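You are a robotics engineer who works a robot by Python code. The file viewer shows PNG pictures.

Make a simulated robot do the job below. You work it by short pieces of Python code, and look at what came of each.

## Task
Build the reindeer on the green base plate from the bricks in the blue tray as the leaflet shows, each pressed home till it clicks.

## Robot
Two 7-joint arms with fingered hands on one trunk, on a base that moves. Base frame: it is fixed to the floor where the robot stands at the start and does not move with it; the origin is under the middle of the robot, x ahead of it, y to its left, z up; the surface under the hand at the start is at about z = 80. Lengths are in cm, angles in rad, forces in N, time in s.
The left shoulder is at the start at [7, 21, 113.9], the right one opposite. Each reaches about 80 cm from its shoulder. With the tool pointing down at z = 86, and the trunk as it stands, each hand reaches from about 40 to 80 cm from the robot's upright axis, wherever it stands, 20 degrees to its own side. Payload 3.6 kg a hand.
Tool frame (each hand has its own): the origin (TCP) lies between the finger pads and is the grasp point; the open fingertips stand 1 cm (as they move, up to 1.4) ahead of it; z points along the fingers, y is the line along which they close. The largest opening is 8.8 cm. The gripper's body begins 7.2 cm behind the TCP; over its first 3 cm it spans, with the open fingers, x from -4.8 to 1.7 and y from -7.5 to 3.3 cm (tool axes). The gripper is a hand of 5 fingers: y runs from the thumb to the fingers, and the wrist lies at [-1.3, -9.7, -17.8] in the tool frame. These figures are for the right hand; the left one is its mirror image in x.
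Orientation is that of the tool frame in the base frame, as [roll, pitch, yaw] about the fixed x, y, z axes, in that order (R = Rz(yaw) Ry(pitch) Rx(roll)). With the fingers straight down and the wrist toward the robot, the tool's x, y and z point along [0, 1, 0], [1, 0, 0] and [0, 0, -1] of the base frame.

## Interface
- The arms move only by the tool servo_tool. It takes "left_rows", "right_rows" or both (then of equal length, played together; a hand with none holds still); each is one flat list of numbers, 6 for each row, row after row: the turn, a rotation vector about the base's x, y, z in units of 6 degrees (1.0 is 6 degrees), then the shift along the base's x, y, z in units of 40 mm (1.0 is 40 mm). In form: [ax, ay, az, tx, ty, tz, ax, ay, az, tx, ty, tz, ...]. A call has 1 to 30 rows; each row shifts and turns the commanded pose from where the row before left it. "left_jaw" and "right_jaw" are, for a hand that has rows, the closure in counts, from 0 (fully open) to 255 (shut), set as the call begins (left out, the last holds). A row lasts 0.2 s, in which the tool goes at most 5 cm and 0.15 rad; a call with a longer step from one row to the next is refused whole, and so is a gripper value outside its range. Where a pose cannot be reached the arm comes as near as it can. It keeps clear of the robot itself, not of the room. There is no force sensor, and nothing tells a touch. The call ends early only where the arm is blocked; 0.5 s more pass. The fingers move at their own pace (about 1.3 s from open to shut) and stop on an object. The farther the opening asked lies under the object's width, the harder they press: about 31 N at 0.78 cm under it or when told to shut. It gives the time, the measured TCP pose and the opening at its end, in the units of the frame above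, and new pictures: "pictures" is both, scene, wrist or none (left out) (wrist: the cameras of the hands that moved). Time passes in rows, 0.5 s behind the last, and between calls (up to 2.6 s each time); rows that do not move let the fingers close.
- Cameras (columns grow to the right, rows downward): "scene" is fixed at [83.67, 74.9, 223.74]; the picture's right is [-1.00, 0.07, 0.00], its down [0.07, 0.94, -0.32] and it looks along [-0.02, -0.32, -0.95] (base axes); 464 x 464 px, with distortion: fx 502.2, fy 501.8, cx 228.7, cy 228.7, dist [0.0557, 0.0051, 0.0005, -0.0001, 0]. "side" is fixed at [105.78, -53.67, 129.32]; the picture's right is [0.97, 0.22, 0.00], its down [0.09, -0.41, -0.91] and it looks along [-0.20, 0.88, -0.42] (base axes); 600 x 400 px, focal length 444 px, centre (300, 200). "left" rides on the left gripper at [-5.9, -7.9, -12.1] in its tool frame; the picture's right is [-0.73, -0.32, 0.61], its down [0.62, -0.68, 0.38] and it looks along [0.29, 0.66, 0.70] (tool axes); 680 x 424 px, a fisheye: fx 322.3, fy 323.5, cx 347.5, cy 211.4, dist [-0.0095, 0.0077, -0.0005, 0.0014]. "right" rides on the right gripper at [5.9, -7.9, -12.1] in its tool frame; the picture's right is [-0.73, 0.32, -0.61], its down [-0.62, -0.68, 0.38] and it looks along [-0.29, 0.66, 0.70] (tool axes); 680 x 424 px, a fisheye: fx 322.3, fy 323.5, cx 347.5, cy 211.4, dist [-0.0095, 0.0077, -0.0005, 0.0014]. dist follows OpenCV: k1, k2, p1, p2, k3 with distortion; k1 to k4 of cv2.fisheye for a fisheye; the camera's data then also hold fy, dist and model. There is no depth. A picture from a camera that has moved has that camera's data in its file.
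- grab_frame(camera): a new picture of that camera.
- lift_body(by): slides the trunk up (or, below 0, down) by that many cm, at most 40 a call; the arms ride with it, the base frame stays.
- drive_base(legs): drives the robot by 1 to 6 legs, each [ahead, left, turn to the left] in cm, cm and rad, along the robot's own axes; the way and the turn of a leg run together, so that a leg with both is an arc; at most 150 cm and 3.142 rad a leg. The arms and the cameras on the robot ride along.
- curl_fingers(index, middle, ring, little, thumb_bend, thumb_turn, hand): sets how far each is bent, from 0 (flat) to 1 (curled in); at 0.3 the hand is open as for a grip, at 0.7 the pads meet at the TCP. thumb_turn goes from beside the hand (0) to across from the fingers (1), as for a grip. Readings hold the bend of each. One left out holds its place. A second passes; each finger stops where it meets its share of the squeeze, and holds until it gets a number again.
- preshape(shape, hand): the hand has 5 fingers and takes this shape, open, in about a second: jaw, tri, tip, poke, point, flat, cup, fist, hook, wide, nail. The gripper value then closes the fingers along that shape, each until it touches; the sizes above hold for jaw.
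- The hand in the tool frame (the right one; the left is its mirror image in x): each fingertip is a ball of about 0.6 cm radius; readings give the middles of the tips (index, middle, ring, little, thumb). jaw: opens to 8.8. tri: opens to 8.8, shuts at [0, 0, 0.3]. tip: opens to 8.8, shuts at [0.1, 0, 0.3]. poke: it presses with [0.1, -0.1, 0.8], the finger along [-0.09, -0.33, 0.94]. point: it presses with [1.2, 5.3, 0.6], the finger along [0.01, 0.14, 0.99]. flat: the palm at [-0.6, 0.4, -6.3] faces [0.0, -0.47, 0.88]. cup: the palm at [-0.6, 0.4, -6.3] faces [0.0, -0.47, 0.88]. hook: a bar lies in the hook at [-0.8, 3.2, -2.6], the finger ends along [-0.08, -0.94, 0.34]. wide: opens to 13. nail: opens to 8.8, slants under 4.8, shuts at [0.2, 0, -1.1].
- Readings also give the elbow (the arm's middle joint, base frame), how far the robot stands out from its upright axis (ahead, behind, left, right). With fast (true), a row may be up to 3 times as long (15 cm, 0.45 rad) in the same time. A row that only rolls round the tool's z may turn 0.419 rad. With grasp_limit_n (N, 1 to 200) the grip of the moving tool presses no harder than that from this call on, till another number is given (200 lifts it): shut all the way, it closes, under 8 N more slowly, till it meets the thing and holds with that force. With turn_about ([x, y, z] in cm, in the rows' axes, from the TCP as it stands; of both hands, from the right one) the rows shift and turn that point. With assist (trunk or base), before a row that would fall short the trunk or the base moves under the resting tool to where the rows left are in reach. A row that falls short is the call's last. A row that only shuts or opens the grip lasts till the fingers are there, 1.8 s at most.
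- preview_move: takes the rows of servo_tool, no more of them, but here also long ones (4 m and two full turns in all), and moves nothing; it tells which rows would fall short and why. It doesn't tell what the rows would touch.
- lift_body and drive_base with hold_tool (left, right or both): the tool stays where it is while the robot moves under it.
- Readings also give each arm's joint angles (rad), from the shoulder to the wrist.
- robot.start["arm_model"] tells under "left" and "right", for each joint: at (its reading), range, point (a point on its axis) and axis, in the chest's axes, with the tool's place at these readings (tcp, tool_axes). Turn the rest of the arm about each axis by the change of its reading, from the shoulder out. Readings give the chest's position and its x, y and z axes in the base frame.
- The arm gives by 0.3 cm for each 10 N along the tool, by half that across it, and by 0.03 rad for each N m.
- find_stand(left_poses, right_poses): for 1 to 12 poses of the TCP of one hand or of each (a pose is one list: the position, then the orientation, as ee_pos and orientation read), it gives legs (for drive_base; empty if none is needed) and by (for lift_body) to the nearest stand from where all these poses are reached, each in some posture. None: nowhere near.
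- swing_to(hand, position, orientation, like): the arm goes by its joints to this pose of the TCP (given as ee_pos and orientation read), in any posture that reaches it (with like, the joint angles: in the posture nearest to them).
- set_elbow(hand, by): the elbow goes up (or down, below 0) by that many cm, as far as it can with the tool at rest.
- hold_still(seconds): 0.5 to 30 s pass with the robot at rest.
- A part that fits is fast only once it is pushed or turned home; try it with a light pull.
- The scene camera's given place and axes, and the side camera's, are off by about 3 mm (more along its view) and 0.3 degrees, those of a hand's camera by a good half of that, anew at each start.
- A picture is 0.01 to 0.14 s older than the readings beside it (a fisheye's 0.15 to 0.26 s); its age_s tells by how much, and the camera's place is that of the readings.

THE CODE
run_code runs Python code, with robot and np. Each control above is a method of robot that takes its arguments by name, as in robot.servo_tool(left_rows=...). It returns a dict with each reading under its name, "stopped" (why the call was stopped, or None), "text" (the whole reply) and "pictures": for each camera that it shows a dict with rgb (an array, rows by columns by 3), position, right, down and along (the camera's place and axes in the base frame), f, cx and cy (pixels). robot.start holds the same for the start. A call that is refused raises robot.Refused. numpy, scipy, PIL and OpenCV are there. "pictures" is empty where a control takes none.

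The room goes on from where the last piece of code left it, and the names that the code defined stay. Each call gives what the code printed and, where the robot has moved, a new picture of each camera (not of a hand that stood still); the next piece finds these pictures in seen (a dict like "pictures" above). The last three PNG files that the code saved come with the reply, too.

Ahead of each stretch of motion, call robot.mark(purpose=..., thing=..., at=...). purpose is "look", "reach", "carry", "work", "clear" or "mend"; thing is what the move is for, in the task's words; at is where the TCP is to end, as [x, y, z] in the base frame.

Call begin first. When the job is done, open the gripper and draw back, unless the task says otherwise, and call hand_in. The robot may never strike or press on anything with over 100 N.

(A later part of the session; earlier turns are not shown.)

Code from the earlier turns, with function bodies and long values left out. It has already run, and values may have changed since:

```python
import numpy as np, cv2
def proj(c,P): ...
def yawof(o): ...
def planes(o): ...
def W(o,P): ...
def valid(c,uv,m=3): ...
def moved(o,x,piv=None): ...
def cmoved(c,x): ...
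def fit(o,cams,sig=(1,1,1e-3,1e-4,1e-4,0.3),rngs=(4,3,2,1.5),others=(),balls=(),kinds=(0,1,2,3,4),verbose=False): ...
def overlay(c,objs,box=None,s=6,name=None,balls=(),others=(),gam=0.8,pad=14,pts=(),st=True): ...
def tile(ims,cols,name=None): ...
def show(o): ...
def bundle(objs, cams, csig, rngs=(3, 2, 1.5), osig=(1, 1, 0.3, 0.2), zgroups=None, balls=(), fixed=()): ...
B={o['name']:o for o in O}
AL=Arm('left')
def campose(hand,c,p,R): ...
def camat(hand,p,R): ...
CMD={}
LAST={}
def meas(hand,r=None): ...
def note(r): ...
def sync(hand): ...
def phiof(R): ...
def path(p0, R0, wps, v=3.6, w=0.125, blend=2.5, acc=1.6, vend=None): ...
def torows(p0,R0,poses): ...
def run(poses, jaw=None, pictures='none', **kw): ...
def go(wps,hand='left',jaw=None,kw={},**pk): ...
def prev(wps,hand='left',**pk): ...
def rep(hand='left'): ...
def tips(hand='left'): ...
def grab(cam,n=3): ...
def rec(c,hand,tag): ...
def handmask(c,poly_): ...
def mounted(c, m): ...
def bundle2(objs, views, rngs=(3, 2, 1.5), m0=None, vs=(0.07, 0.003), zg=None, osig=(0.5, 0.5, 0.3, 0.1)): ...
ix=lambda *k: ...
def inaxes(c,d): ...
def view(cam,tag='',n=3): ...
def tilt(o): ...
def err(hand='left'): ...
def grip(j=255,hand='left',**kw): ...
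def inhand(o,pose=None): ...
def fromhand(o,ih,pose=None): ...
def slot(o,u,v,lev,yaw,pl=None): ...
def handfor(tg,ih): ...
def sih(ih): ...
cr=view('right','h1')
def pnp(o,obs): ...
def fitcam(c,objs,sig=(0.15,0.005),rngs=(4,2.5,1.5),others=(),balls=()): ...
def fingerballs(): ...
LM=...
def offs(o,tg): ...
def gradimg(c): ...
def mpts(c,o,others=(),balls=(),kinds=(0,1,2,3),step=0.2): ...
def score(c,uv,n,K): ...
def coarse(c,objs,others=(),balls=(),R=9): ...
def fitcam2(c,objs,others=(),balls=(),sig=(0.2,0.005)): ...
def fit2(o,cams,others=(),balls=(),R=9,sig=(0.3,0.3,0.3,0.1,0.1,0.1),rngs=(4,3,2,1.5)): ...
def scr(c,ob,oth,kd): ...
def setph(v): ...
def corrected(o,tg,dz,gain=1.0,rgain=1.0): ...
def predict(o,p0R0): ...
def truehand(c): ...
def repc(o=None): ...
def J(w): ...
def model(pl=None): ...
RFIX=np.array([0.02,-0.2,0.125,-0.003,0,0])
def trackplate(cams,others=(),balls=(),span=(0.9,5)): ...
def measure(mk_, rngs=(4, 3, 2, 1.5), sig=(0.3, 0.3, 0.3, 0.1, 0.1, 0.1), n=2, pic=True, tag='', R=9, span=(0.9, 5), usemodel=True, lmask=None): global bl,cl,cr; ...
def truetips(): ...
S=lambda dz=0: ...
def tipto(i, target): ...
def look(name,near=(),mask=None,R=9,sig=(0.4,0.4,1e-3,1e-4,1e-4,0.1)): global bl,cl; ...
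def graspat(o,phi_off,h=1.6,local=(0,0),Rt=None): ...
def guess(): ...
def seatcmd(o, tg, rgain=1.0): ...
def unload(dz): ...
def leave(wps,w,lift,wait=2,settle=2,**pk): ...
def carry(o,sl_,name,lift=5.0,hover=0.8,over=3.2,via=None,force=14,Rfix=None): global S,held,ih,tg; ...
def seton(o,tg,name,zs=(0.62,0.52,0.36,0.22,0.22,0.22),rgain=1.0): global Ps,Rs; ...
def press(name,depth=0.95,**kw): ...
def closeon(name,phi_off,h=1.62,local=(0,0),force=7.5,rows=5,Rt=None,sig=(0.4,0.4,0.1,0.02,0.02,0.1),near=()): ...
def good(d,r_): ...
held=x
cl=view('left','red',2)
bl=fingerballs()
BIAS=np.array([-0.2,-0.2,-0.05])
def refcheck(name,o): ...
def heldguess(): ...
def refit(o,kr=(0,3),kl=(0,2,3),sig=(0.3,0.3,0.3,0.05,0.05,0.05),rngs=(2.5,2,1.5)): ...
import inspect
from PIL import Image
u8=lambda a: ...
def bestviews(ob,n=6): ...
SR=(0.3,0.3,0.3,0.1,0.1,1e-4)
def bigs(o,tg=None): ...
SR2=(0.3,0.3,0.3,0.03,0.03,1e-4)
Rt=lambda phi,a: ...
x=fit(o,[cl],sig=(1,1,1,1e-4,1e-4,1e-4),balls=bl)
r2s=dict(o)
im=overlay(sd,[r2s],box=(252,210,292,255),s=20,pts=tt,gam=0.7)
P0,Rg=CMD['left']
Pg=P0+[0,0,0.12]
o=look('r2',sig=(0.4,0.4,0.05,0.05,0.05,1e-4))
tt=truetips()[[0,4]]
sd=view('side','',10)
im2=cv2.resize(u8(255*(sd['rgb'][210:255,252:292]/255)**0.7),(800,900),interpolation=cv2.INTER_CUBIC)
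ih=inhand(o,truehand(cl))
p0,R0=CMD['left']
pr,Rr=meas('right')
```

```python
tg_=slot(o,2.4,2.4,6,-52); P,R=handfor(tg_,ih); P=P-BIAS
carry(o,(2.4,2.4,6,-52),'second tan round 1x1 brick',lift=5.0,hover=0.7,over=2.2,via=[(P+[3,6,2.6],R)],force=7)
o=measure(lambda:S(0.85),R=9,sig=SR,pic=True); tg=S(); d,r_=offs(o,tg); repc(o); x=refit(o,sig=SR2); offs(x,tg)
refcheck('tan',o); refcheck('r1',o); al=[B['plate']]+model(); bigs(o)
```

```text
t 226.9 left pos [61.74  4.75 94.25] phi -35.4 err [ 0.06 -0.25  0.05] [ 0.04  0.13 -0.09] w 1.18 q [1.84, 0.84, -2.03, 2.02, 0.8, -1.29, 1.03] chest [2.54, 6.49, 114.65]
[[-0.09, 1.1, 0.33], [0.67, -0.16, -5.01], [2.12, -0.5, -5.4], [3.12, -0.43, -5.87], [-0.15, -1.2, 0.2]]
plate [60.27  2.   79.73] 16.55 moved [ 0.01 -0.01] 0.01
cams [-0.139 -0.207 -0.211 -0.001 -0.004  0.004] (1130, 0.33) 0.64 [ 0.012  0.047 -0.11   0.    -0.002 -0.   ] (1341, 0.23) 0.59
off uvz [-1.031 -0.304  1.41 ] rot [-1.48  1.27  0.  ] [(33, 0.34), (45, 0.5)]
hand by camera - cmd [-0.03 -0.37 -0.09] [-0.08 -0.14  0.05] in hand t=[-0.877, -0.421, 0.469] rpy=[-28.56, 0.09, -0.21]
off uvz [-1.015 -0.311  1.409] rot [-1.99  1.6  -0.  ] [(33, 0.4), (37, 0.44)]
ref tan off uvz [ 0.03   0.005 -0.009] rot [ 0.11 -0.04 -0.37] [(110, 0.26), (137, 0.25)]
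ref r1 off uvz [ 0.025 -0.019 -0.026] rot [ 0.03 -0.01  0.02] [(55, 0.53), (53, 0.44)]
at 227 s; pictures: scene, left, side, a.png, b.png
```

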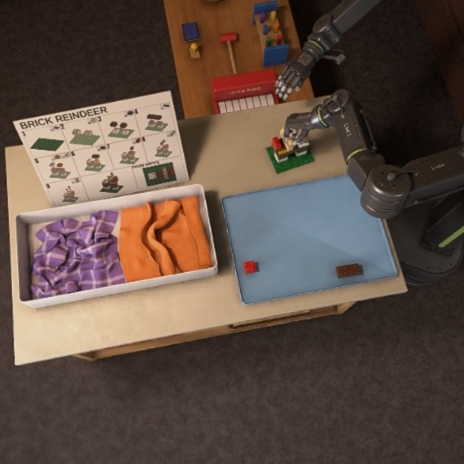

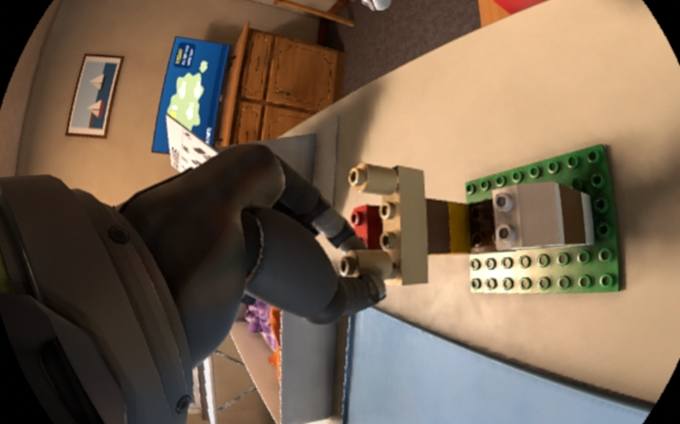

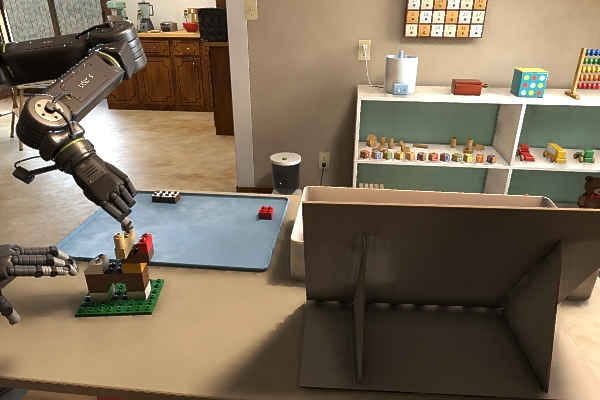

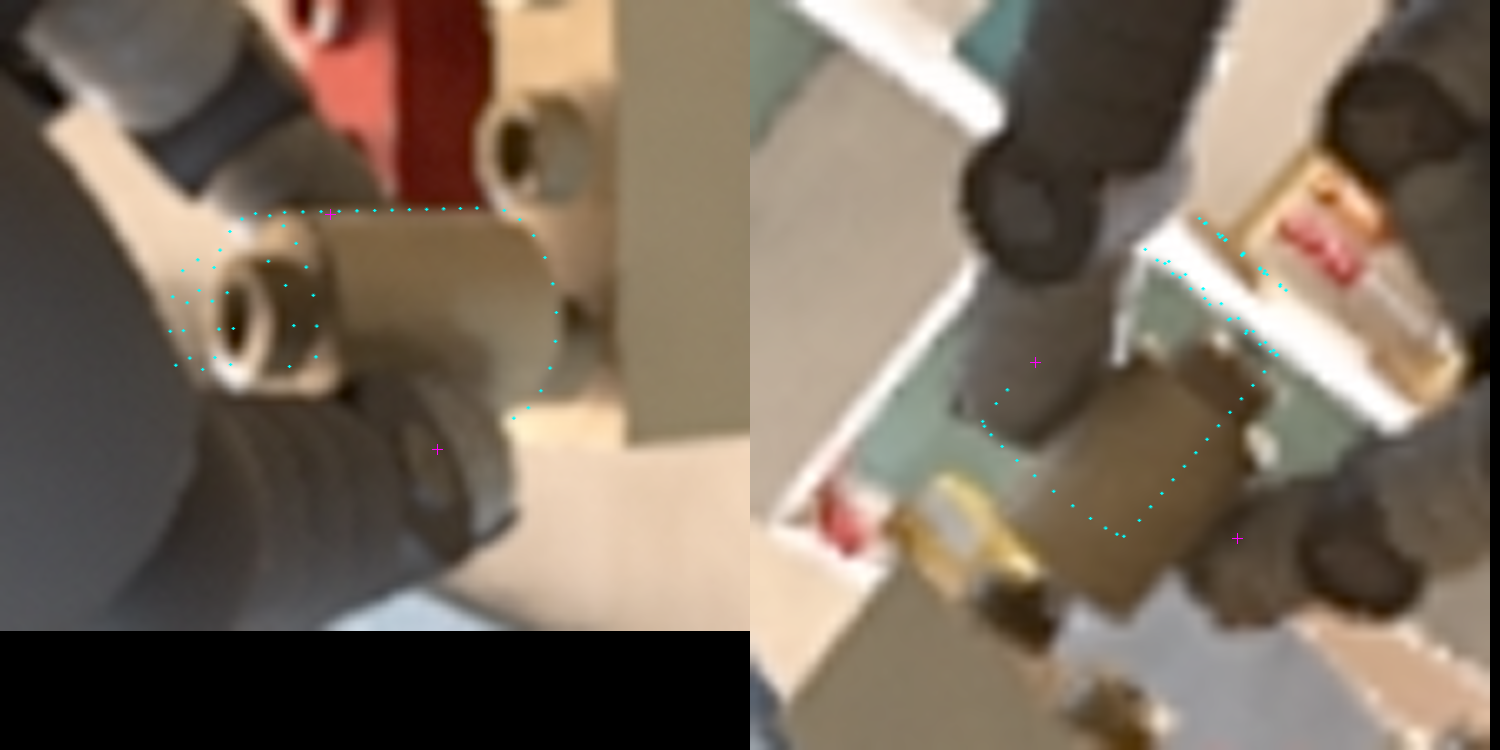

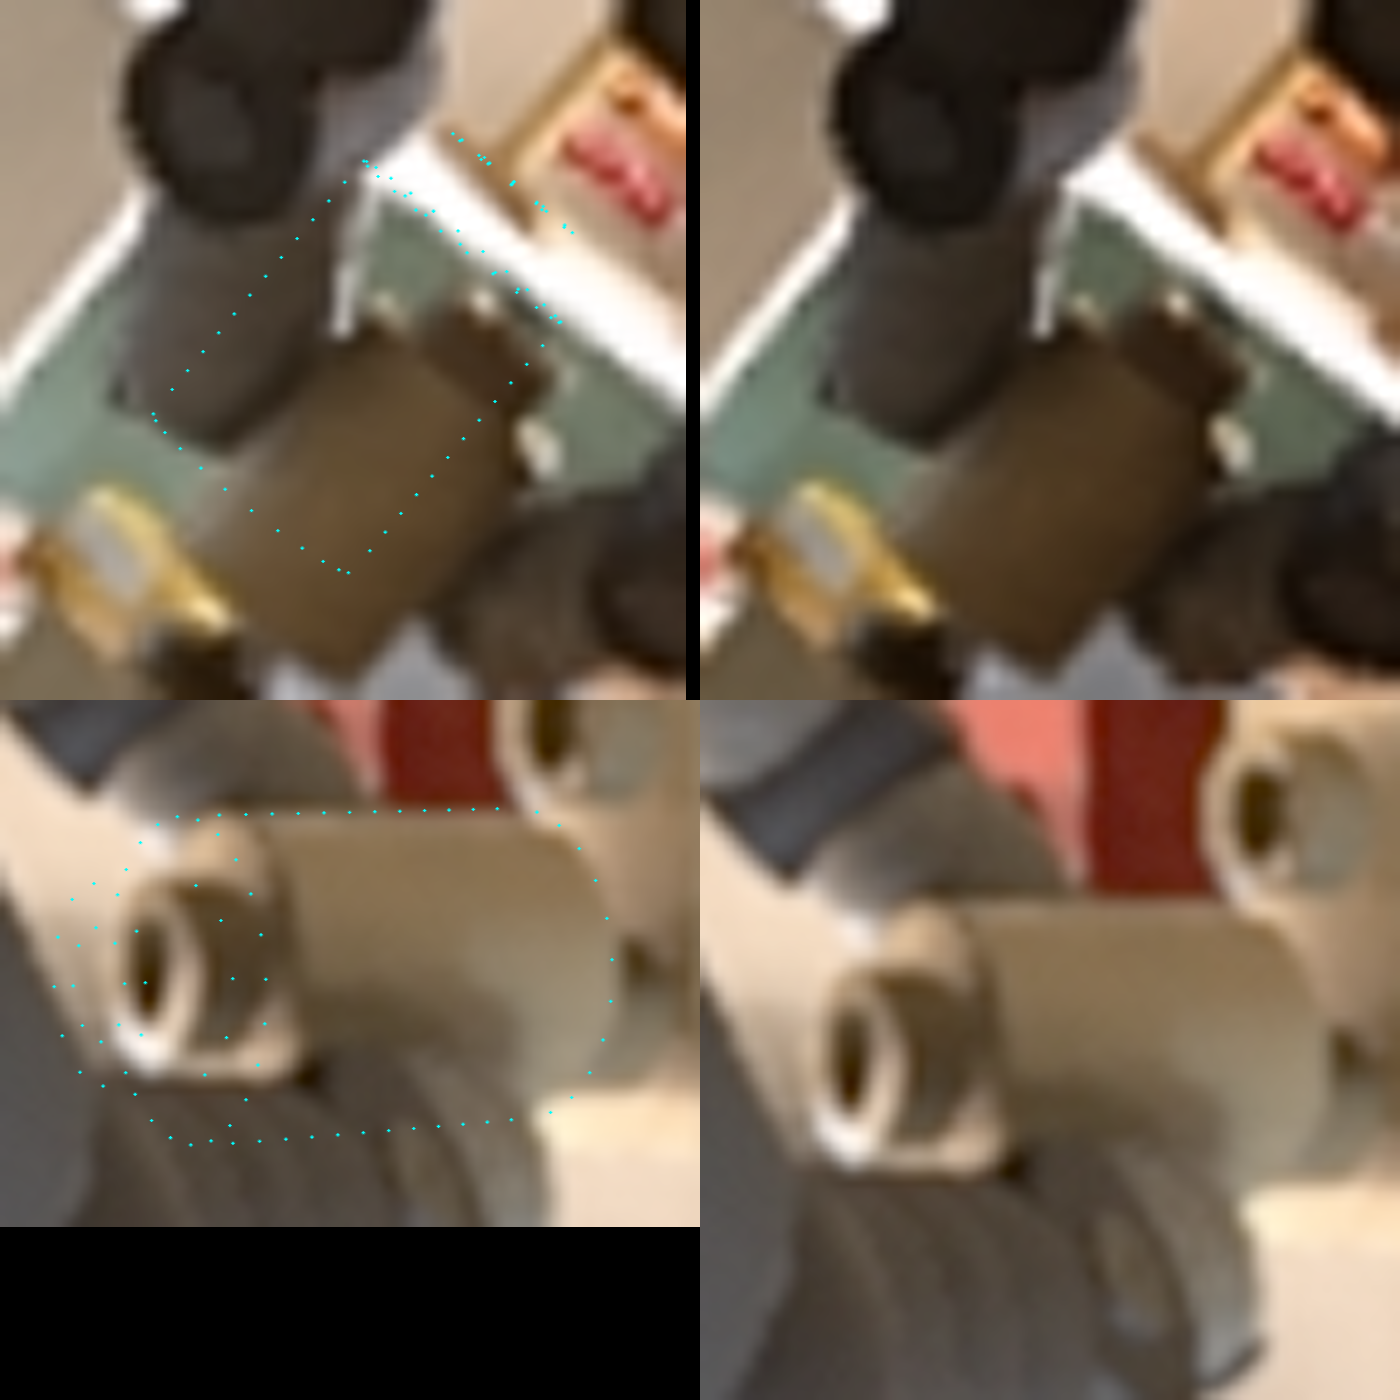

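```python
print(type(ih), ih if not isinstance(ih,dict) else {k:ih[k] for k in('t','R')}); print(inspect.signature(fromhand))
p,R=truehand(cl)
g0=dict(S(0.8)); g0['t']=p+R@np.array([-0.48,0.0,1.33]); offs(g0,tg)
for Rr_ in (2,3,4):
    x=fit2(g0,[cl,cr],al,bl,Rr_,(0.3,0.3,0.3,0.08,0.08,1e-4),(3,2,1.5)); offs(x,tg); repc(x)
o=x
for kr,kl in [((0,3),(0,2,3)),((3,),(0,2,3)),((0,),(0,2,3)),((0,3),(0,3))]:
    x=refit(o,kr,kl,sig=SR2); print(kr,kl,end=' '); offs(x,tg)
bigs(o)
```

```text
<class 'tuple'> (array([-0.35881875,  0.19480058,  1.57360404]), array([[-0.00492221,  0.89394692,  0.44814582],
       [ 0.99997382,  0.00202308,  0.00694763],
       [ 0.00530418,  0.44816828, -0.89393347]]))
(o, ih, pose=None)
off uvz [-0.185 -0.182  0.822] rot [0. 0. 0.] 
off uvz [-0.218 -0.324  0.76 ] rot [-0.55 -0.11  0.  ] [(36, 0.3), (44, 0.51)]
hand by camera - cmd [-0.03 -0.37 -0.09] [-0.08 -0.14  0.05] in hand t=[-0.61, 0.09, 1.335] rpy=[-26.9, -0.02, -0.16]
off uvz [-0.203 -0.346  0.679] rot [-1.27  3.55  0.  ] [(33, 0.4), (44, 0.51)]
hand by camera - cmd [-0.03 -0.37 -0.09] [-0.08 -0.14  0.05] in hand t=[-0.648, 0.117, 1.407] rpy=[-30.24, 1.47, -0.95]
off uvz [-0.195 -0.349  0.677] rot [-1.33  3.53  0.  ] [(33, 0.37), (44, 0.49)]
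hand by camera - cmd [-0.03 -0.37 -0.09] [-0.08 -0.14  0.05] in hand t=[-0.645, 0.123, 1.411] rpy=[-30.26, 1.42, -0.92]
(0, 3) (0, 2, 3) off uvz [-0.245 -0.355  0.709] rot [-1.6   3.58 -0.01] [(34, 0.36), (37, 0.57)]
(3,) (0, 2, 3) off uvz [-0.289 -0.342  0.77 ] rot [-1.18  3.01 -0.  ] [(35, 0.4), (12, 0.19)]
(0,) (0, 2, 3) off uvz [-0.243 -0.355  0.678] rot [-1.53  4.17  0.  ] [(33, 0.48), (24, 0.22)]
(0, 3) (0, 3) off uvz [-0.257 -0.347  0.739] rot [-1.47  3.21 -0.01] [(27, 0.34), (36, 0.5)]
at 227 s; pictures: b.png
```

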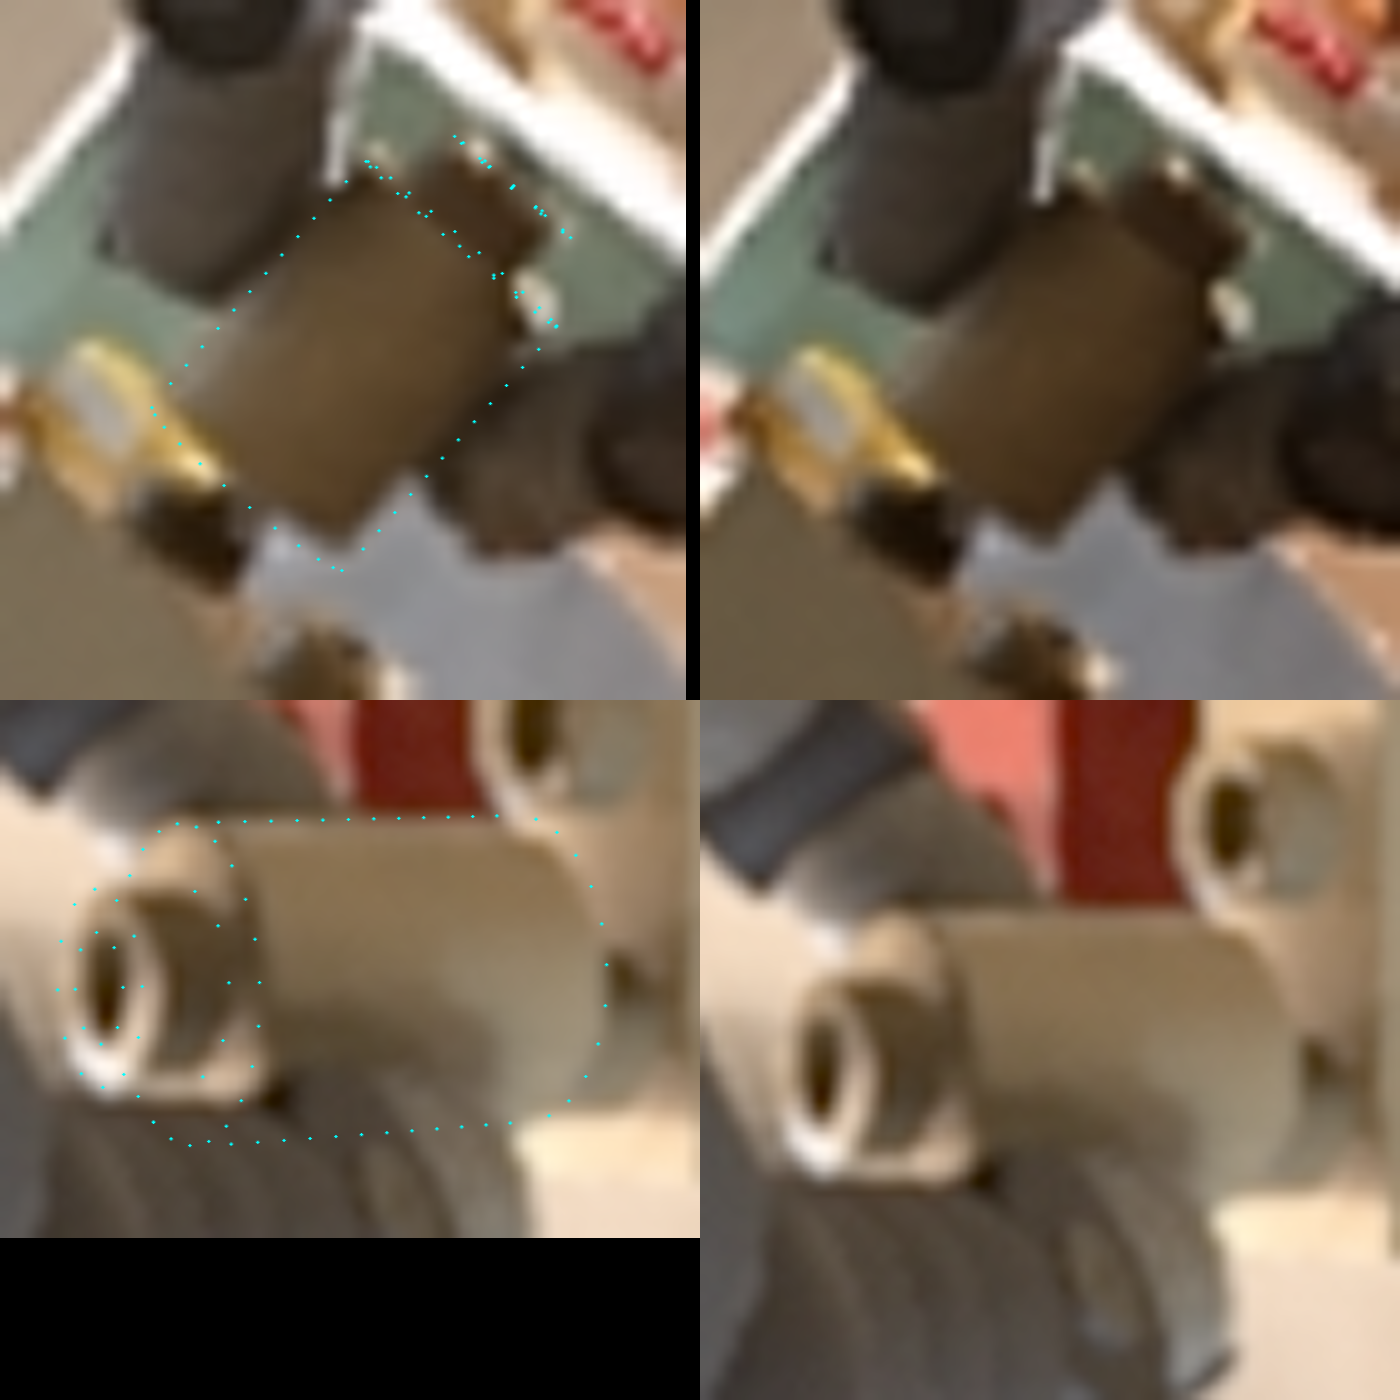

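```python
def measure2(ihx,Rr_=2.5,sig=(0.2,0.2,0.2,0.04,0.04,1e-4)):
    global cl,cr,bl,al,tg
    cl=view('left','',3); cr=cmoved(view('right','',3),RFIX); bl=fingerballs(); cl['mask']=LM
    def gs():
        p,R=truehand(cl); g=dict(held); g['t']=p+R@ihx[0]; g['R']=R@ihx[1]; return g
    old=B['plate']; B['plate']=trackplate([cr],[gs()],bl)
    print('plate',B['plate']['t'].round(2),round(yawof(B['plate']),2),'moved',(B['plate']['t']-old['t']).round(2)[:2])
    al=[B['plate']]+model()
    cl=fitcam2(cl,al,[gs()],bl); cr=fitcam2(cr,al,[gs()],bl)
    print('cams',cl['dx'].round(3),cl['res'],cr['dx'].round(3),cr['res'])
    tg=S(); g=gs(); print('guess',end=' '); offs(g,tg)
    x=fit(g,[cl,cr],sig=sig,rngs=(Rr_,2,1.5),others=al,balls=bl); offs(x,tg); repc(x); return x
o=fit2(g0,[cl,cr],al,bl,4,(0.3,0.3,0.3,0.08,0.08,1e-4),(3,2,1.5)); o=moved(o,np.r_[B['plate']['R']@np.array([-0.015,0,0]),0,0,0]); offs(o,tg)
ihx=inhand(o,truehand(cl))
tgc=moved(tg,np.r_[B['plate']['R']@np.array([0.03,0.0,0]),0,0,0])
seton(o,tgc,'second tan round 1x1 brick',zs=(0.76,0.72,0.7,0.7,0.7,0.7),rgain=0.75)
o=measure2(ihx); x=refit(o,sig=SR2); offs(x,tg); refcheck('tan',o); refcheck('r1',o); bigs(o)
```

```text
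off uvz [-0.21  -0.349  0.677] rot [-1.33  3.53  0.  ] [(33, 0.37), (44, 0.49)]
t 228.2 left pos [61.82  5.09 94.08] phi -35.5 err [ 0.07 -0.27 -0.05] [-0.09  0.04 -0.11] w 1.18 q [1.83, 0.84, -2.04, 2.03, 0.75, -1.32, 1.05] chest [2.54, 6.49, 114.65]
plate [60.27  1.99 79.73] 16.54 moved [ 0.01 -0.01]
cams [-0.103 -0.371 -0.233 -0.002 -0.004  0.004] (1168, 0.34) [ 0.002  0.039 -0.127  0.001 -0.002 -0.   ] (1326, 0.23)
guess off uvz [0.045 0.049 0.441] rot [-0.58  0.79  0.1 ] [(30, 0.18)]
off uvz [-0.025  0.042  0.509] rot [-0.92 -0.57  0.09] [(36, 0.34), (42, 0.49)]
hand by camera - cmd [-0.03 -0.32 -0.26] [-0.29 -0.3   0.13] in hand t=[-0.674, 0.079, 1.316] rpy=[-29.38, 0.44, -0.39]
off uvz [-0.028  0.041  0.518] rot [-0.98 -1.08  0.08] [(36, 0.32), (34, 0.42)]
ref tan off uvz [ 0.031  0.003 -0.006] rot [ 0.11 -0.05 -0.31] [(108, 0.31), (131, 0.22)]
ref r1 off uvz [ 0.001 -0.013 -0.038] rot [0.01 0.01 0.02] [(48, 0.39), (54, 0.31)]
at 228 s; pictures: scene, left, side, b.png
```

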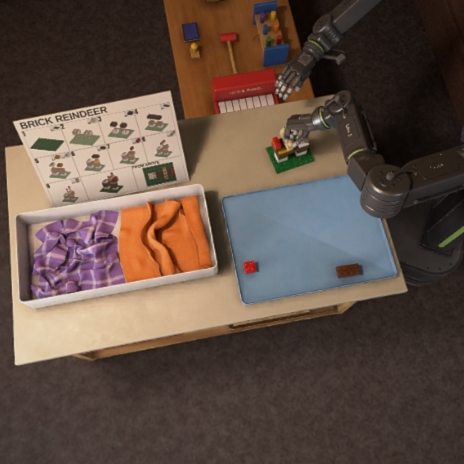

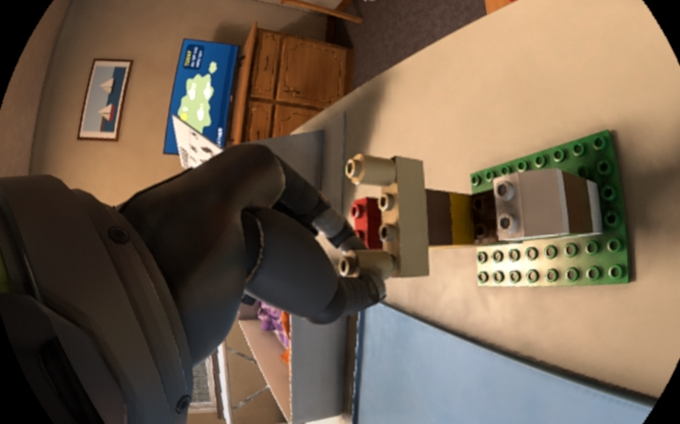

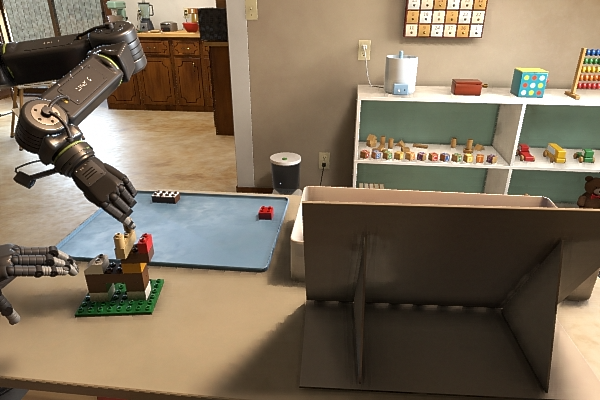

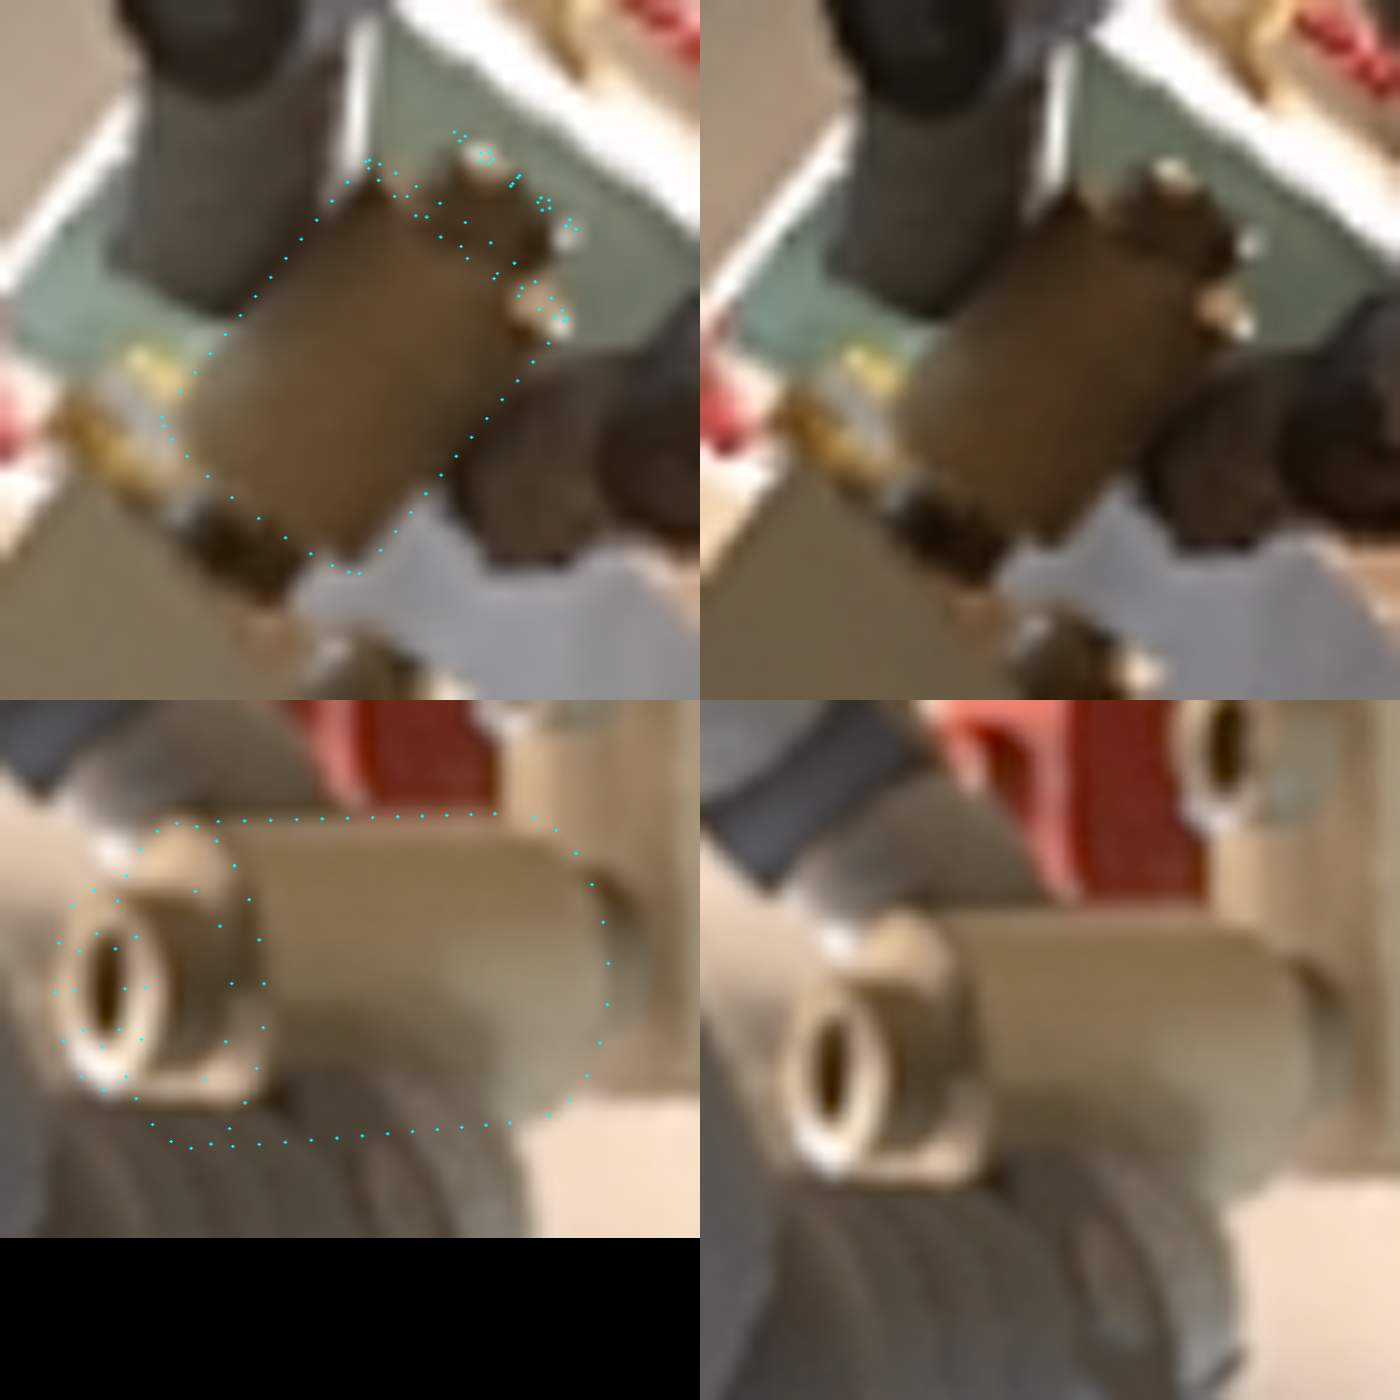

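```python
ihx=inhand(o,truehand(cl))
P0,Rs=CMD['left']; Ps=P0+B['plate']['R']@np.array([0.035,-0.035,0])+[0,0,-0.51]
robot.mark(purpose='carry',thing='second tan round 1x1 brick',at=Ps.tolist())
run({'left':[(Ps+[0,0,z],Rs) for z in (0.46,0.36,0.27,0.27,0.27)]}); rep()
o=measure2(ihx); x=refit(o,sig=SR2); offs(x,tg); refcheck('tan',o); refcheck('r1',o); bigs(o)
```

```text
t 229.3 left pos [61.69  5.12 93.92] phi -35.5 err [-0.1  -0.21  0.03] [-0.19 -0.01 -0.1 ] w 1.18 q [1.83, 0.84, -2.04, 2.03, 0.74, -1.32, 1.05] chest [2.53, 6.48, 114.65]
plate [60.24  2.02 79.73] 16.69 moved [-0.03  0.03]
cams [-0.072 -0.321 -0.085 -0.001 -0.004  0.004] (1150, 0.32) [ 0.003  0.057 -0.12   0.    -0.002 -0.001] (1352, 0.24)
guess off uvz [-0.051 -0.054  0.341] rot [-0.89 -0.59 -0.08] [(30, 0.18)]
off uvz [-0.015 -0.045  0.339] rot [-0.64 -1.36 -0.09] [(35, 0.32), (45, 0.41)]
hand by camera - cmd [-0.11 -0.37 -0.19] [-0.25 -0.3   0.11] in hand t=[-0.645, 0.093, 1.335] rpy=[-28.62, 0.19, -0.26]
off uvz [-0.007 -0.038  0.347] rot [-0.38 -1.78 -0.09] [(35, 0.32), (37, 0.33)]
ref tan off uvz [ 0.03  -0.001 -0.006] rot [ 0.11 -0.04 -0.23] [(108, 0.32), (128, 0.2)]
ref r1 off uvz [ 0.037 -0.024 -0.035] rot [ 0.   -0.01  0.02] [(55, 0.53), (53, 0.59)]
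at 229 s; pictures: scene, side, b.png
```

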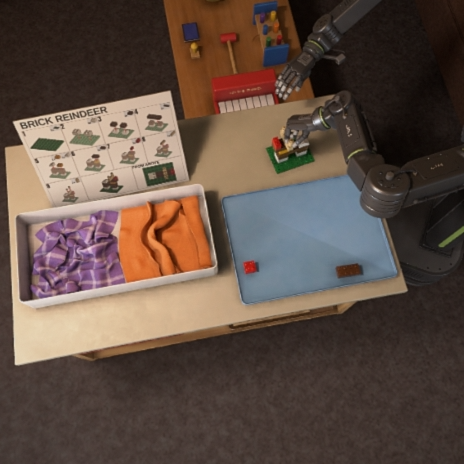

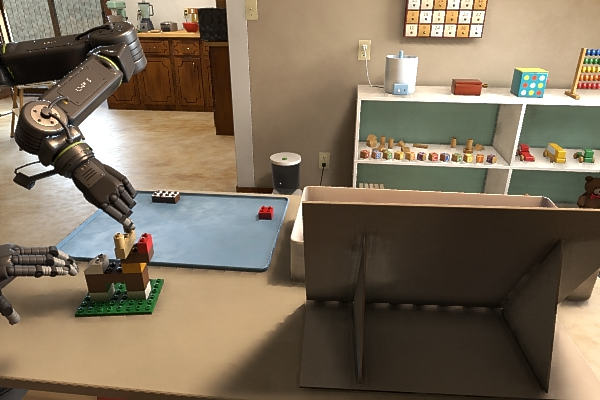

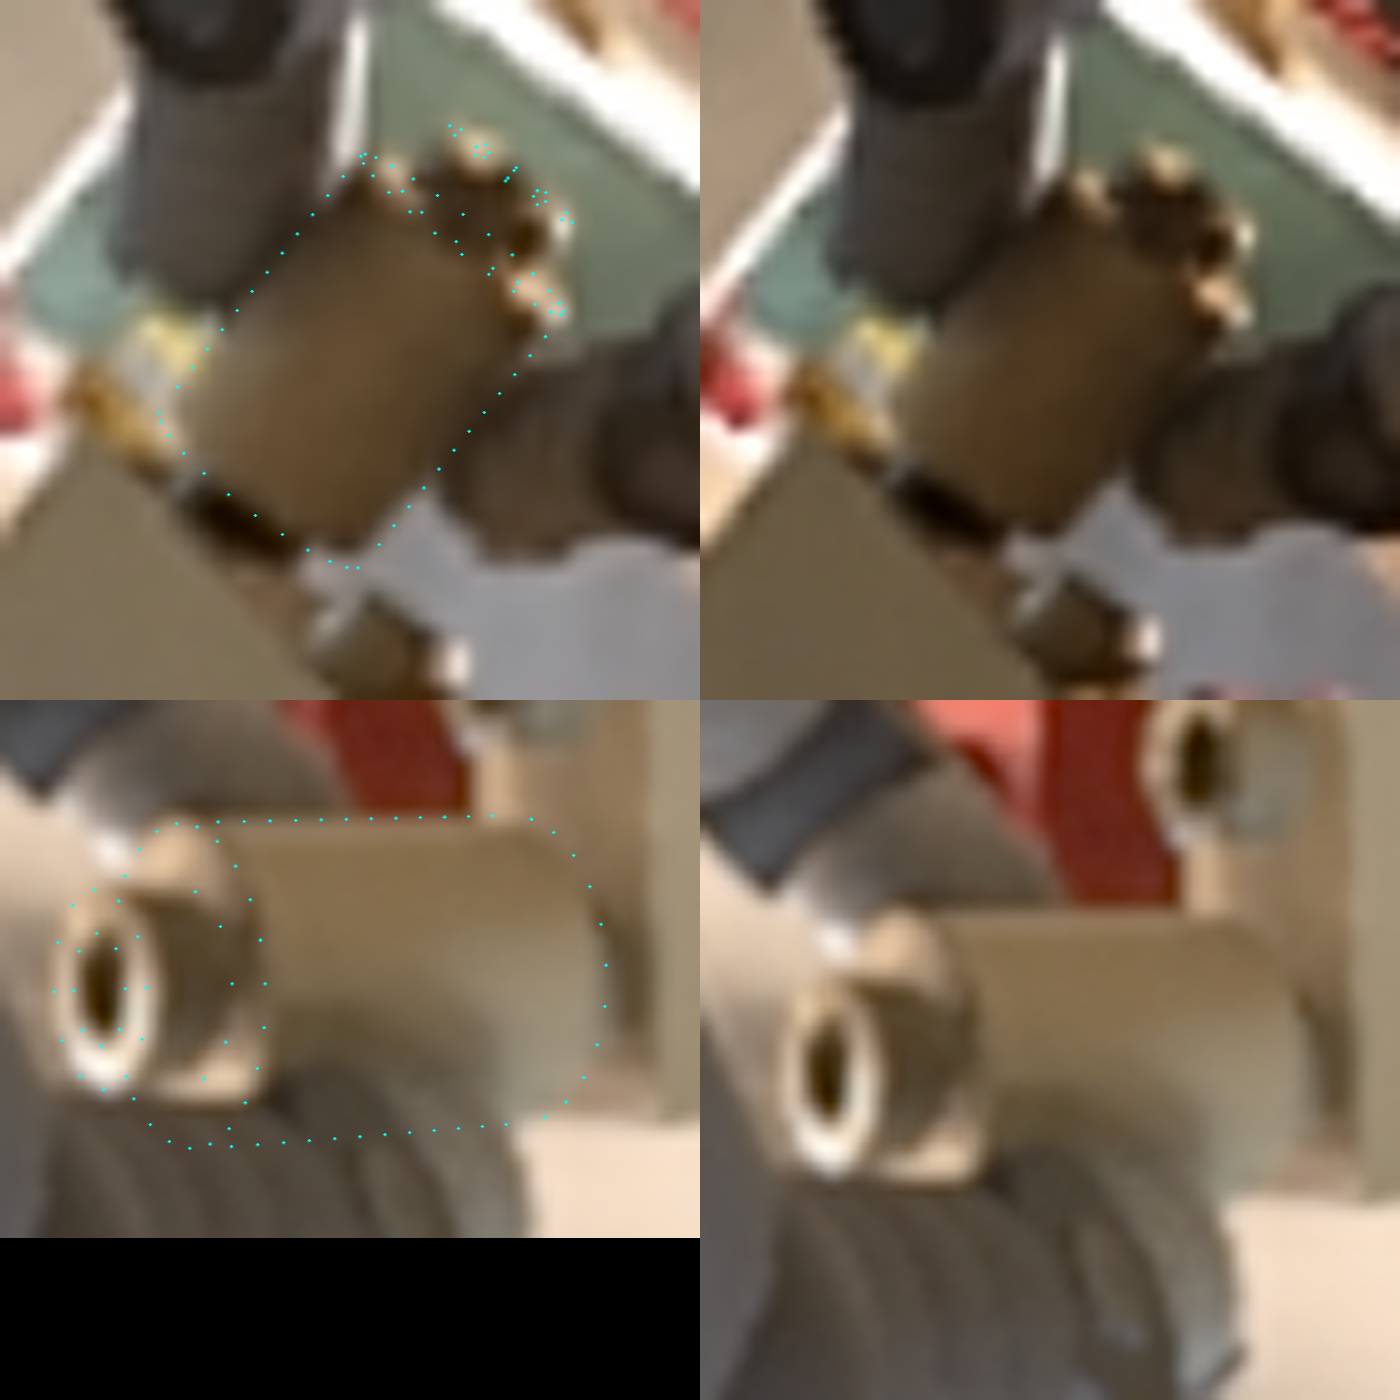

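```python
ihx=inhand(o,truehand(cl))
Ps=Ps+B['plate']['R']@np.array([0.04,0.04,0])
press('second tan round 1x1 brick',0.28)
o=measure2(ihx); x=refit(o,sig=SR2); offs(x,tg); refcheck('tan',o); refcheck('r1',o); bigs(o)
```

```text
t 230.2 left pos [61.87  5.09 93.45] phi -35.5 err [ 0.05 -0.29  0.11] [-0.13 -0.12 -0.13] w 1.27 q [1.82, 0.84, -2.04, 2.03, 0.73, -1.32, 1.06] chest [2.48, 6.64, 114.75]
[[-0.09, 1.1, 0.33], [0.67, -0.16, -5.01], [2.11, -0.38, -5.53], [3.12, -0.43, -5.87], [-0.15, -1.2, 0.2]]
plate [60.23  2.04 79.73] 16.75 moved [-0.01  0.02]
cams [-0.1   -0.197 -0.141 -0.001 -0.005  0.004] (1151, 0.35) [ 0.014  0.05  -0.123  0.001 -0.002 -0.   ] (1332, 0.24)
guess off uvz [ 0.04   0.02  -0.065] rot [-0.68 -1.41 -0.14] [(30, 0.18)]
off uvz [ 0.013 -0.043 -0.039] rot [-1.14  0.66 -0.12] [(32, 0.52), (32, 0.53)]
hand by camera - cmd [-0.12 -0.31 -0.04] [-0.27 -0.36  0.12] in hand t=[-0.685, 0.126, 1.284] rpy=[-30.54, 0.99, -0.68]
off uvz [-0.015 -0.051 -0.025] rot [-1.6   1.32 -0.12] [(34, 0.43), (25, 0.55)]
ref tan off uvz [ 0.029  0.006 -0.007] rot [ 0.12 -0.02 -0.3 ] [(107, 0.36), (122, 0.22)]
ref r1 off uvz [ 0.027 -0.014 -0.026] rot [ 0.   -0.01  0.02] [(56, 0.42), (53, 0.47)]
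at 230 s; pictures: scene, left, side, b.png
```

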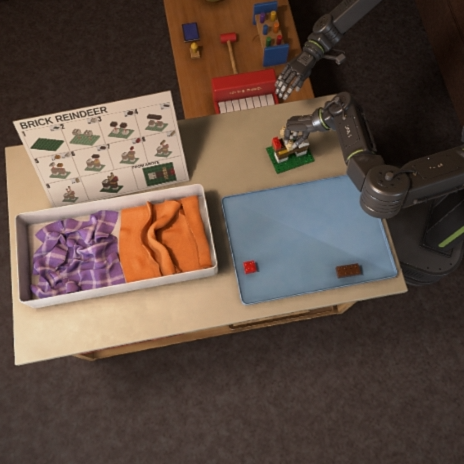

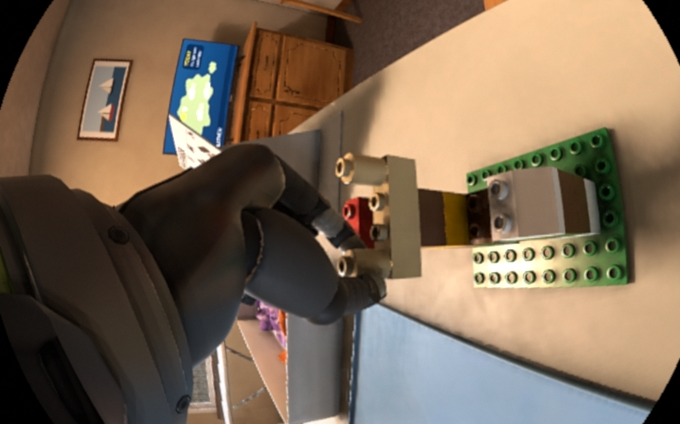

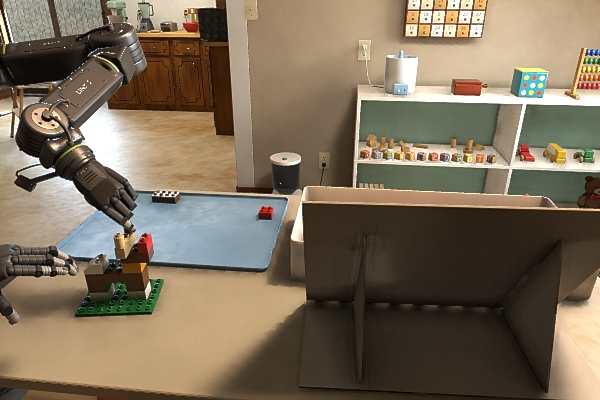

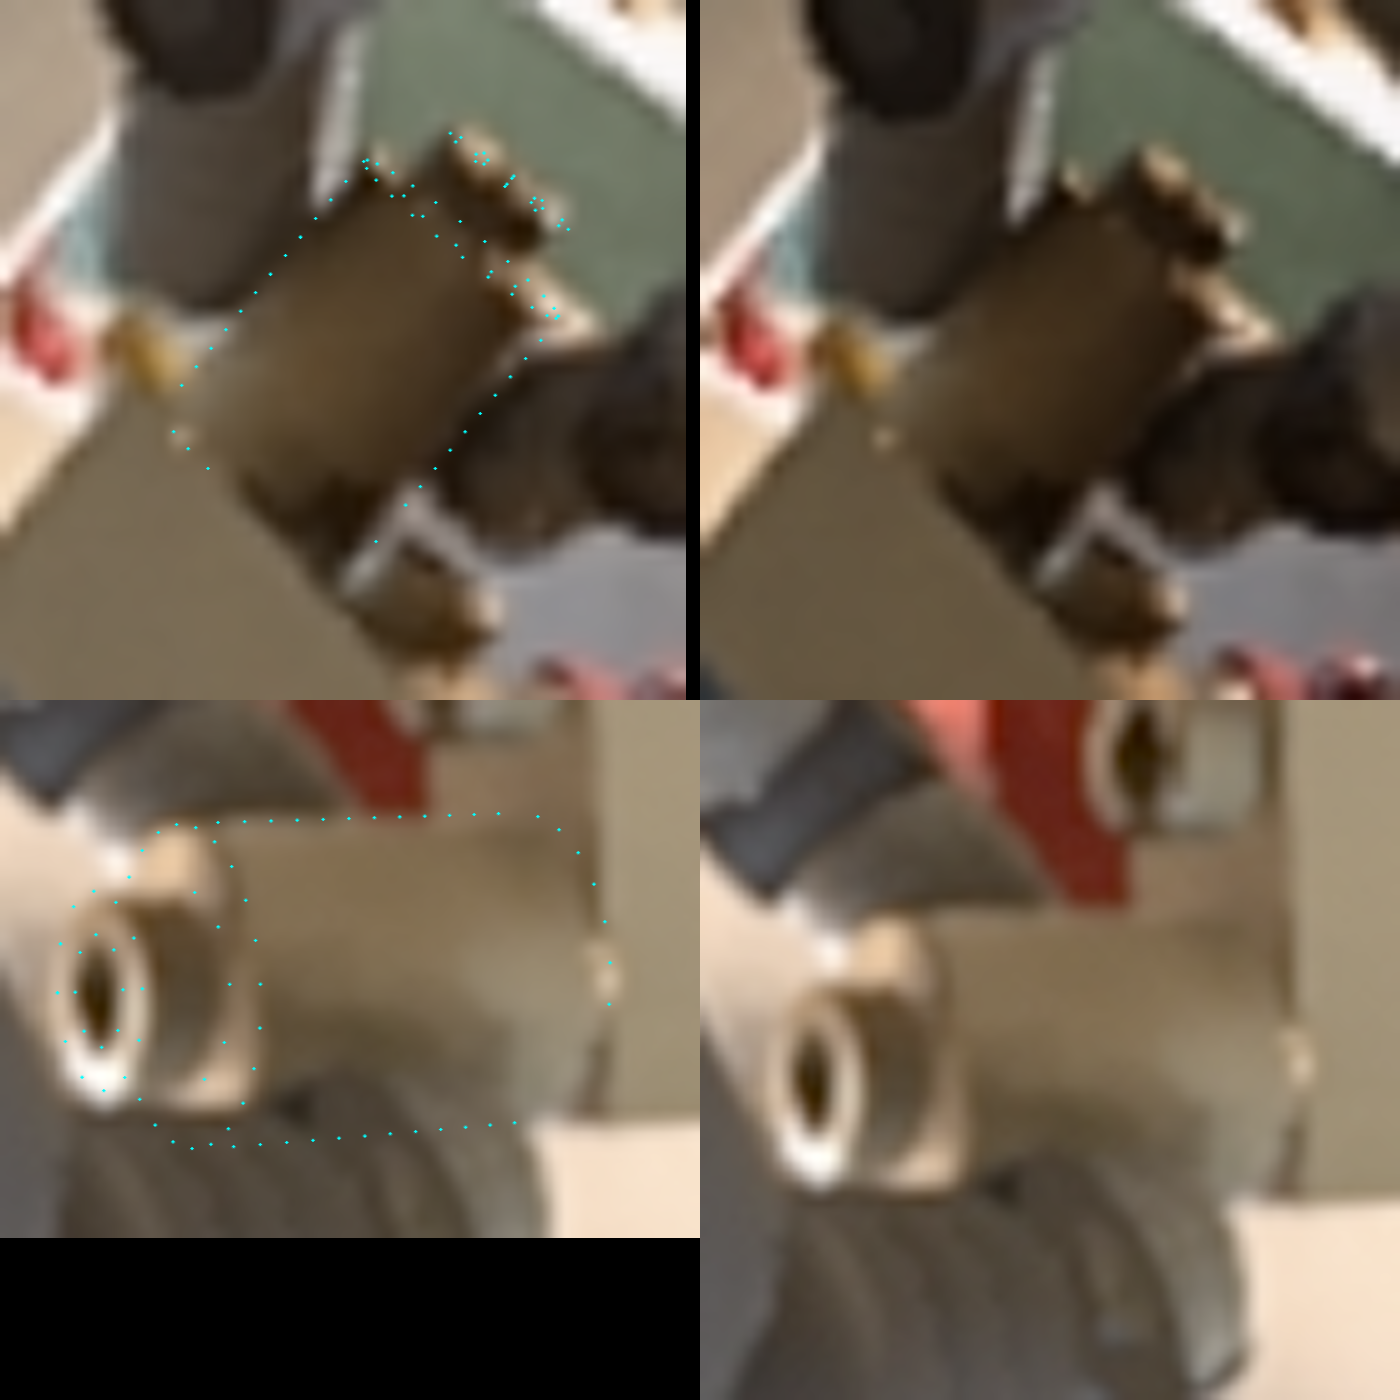

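```python
PLACED_r2=(held,2.4,2.4,6,-52); ihx=inhand(o,truehand(cl))
cr0=cr; cl0=cl
robot.mark(purpose='work',thing='second tan round 1x1 brick (light pull)',at=(Ps+[0,0,0.16]).tolist())
run({'left':[(Ps+[0,0,z],Rs) for z in (-0.08,0.08,0.16,0.16,0.16)]}); rep(); print(LAST['left_fingertips'])
o=measure2(ihx); refcheck('tan',o); refcheck('r1',o); refcheck('b3',o); bigs(o)
def pair(c0,c1,box,s):
    x0,y0,x1,y1=box
    return [cv2.resize(u8(255*(c['rgb'][y0:y1,x0:x1]/255)**0.75),None,fx=s,fy=s,interpolation=cv2.INTER_CUBIC) for c in (c0,c1)]
uv=proj(cr,W(B['plate'],np.array([[-8,-4.8,0],[8,-4.8,0],[-8,4.8,0],[2.4,2.4,15],[6.4,-2,15]])))
box=(int(uv[:,0].min())-8,max(0,int(uv[:,1].min())-8),int(uv[:,0].max())+8,min(424,int(uv[:,1].max())+8)); print(box)
tile(pair(cr0,cr,box,3.2),2,'a.png')
```

```text
t 231.3 left pos [61.69  5.34 93.71] phi -35.6 err [-0.13 -0.04 -0.07] [-0.12 -0.   -0.19] w 1.15 q [1.82, 0.84, -2.04, 2.03, 0.74, -1.32, 1.05] chest [2.57, 6.69, 114.78]
[[-0.09, 1.1, 0.33], [0.67, -0.16, -5.01], [2.11, -0.38, -5.53], [3.12, -0.43, -5.87], [-0.23, -1.23, 0.31]]
plate [60.25  2.1  79.73] 17.2 moved [0.02 0.05]
cams [-0.161 -0.159 -0.117 -0.007 -0.006  0.004] (1136, 0.36) [ 0.     0.151 -0.061 -0.004 -0.002 -0.002] (1320, 0.27)
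guess off uvz [ 0.067 -0.053  0.083] rot [-1.33  0.8  -0.66] [(30, 0.18)]
off uvz [ 0.019 -0.042  0.065] rot [-0.3   0.73 -0.65] [(31, 0.66), (47, 0.44)]
hand by camera - cmd [-0.06 -0.23 -0.36] [-0.5  -0.29  0.03] in hand t=[-0.721, 0.088, 1.283] rpy=[-29.86, 1.67, -1.06]
ref tan off uvz [ 0.034 -0.002 -0.008] rot [ 0.13 -0.04 -0.32] [(106, 0.32), (124, 0.21)]
ref r1 off uvz [ 0.021 -0.015 -0.043] rot [ 0.   -0.01 -0.01] [(48, 0.41), (55, 0.43)]
ref b3 off uvz [ 0.021 -0.01   0.012] rot [-0.01 -0.1   0.03] [(55, 0.39), (79, 0.2)]
(59, 78, 318, 295)
at 231 s; pictures: scene, side, b.png, a.png
```

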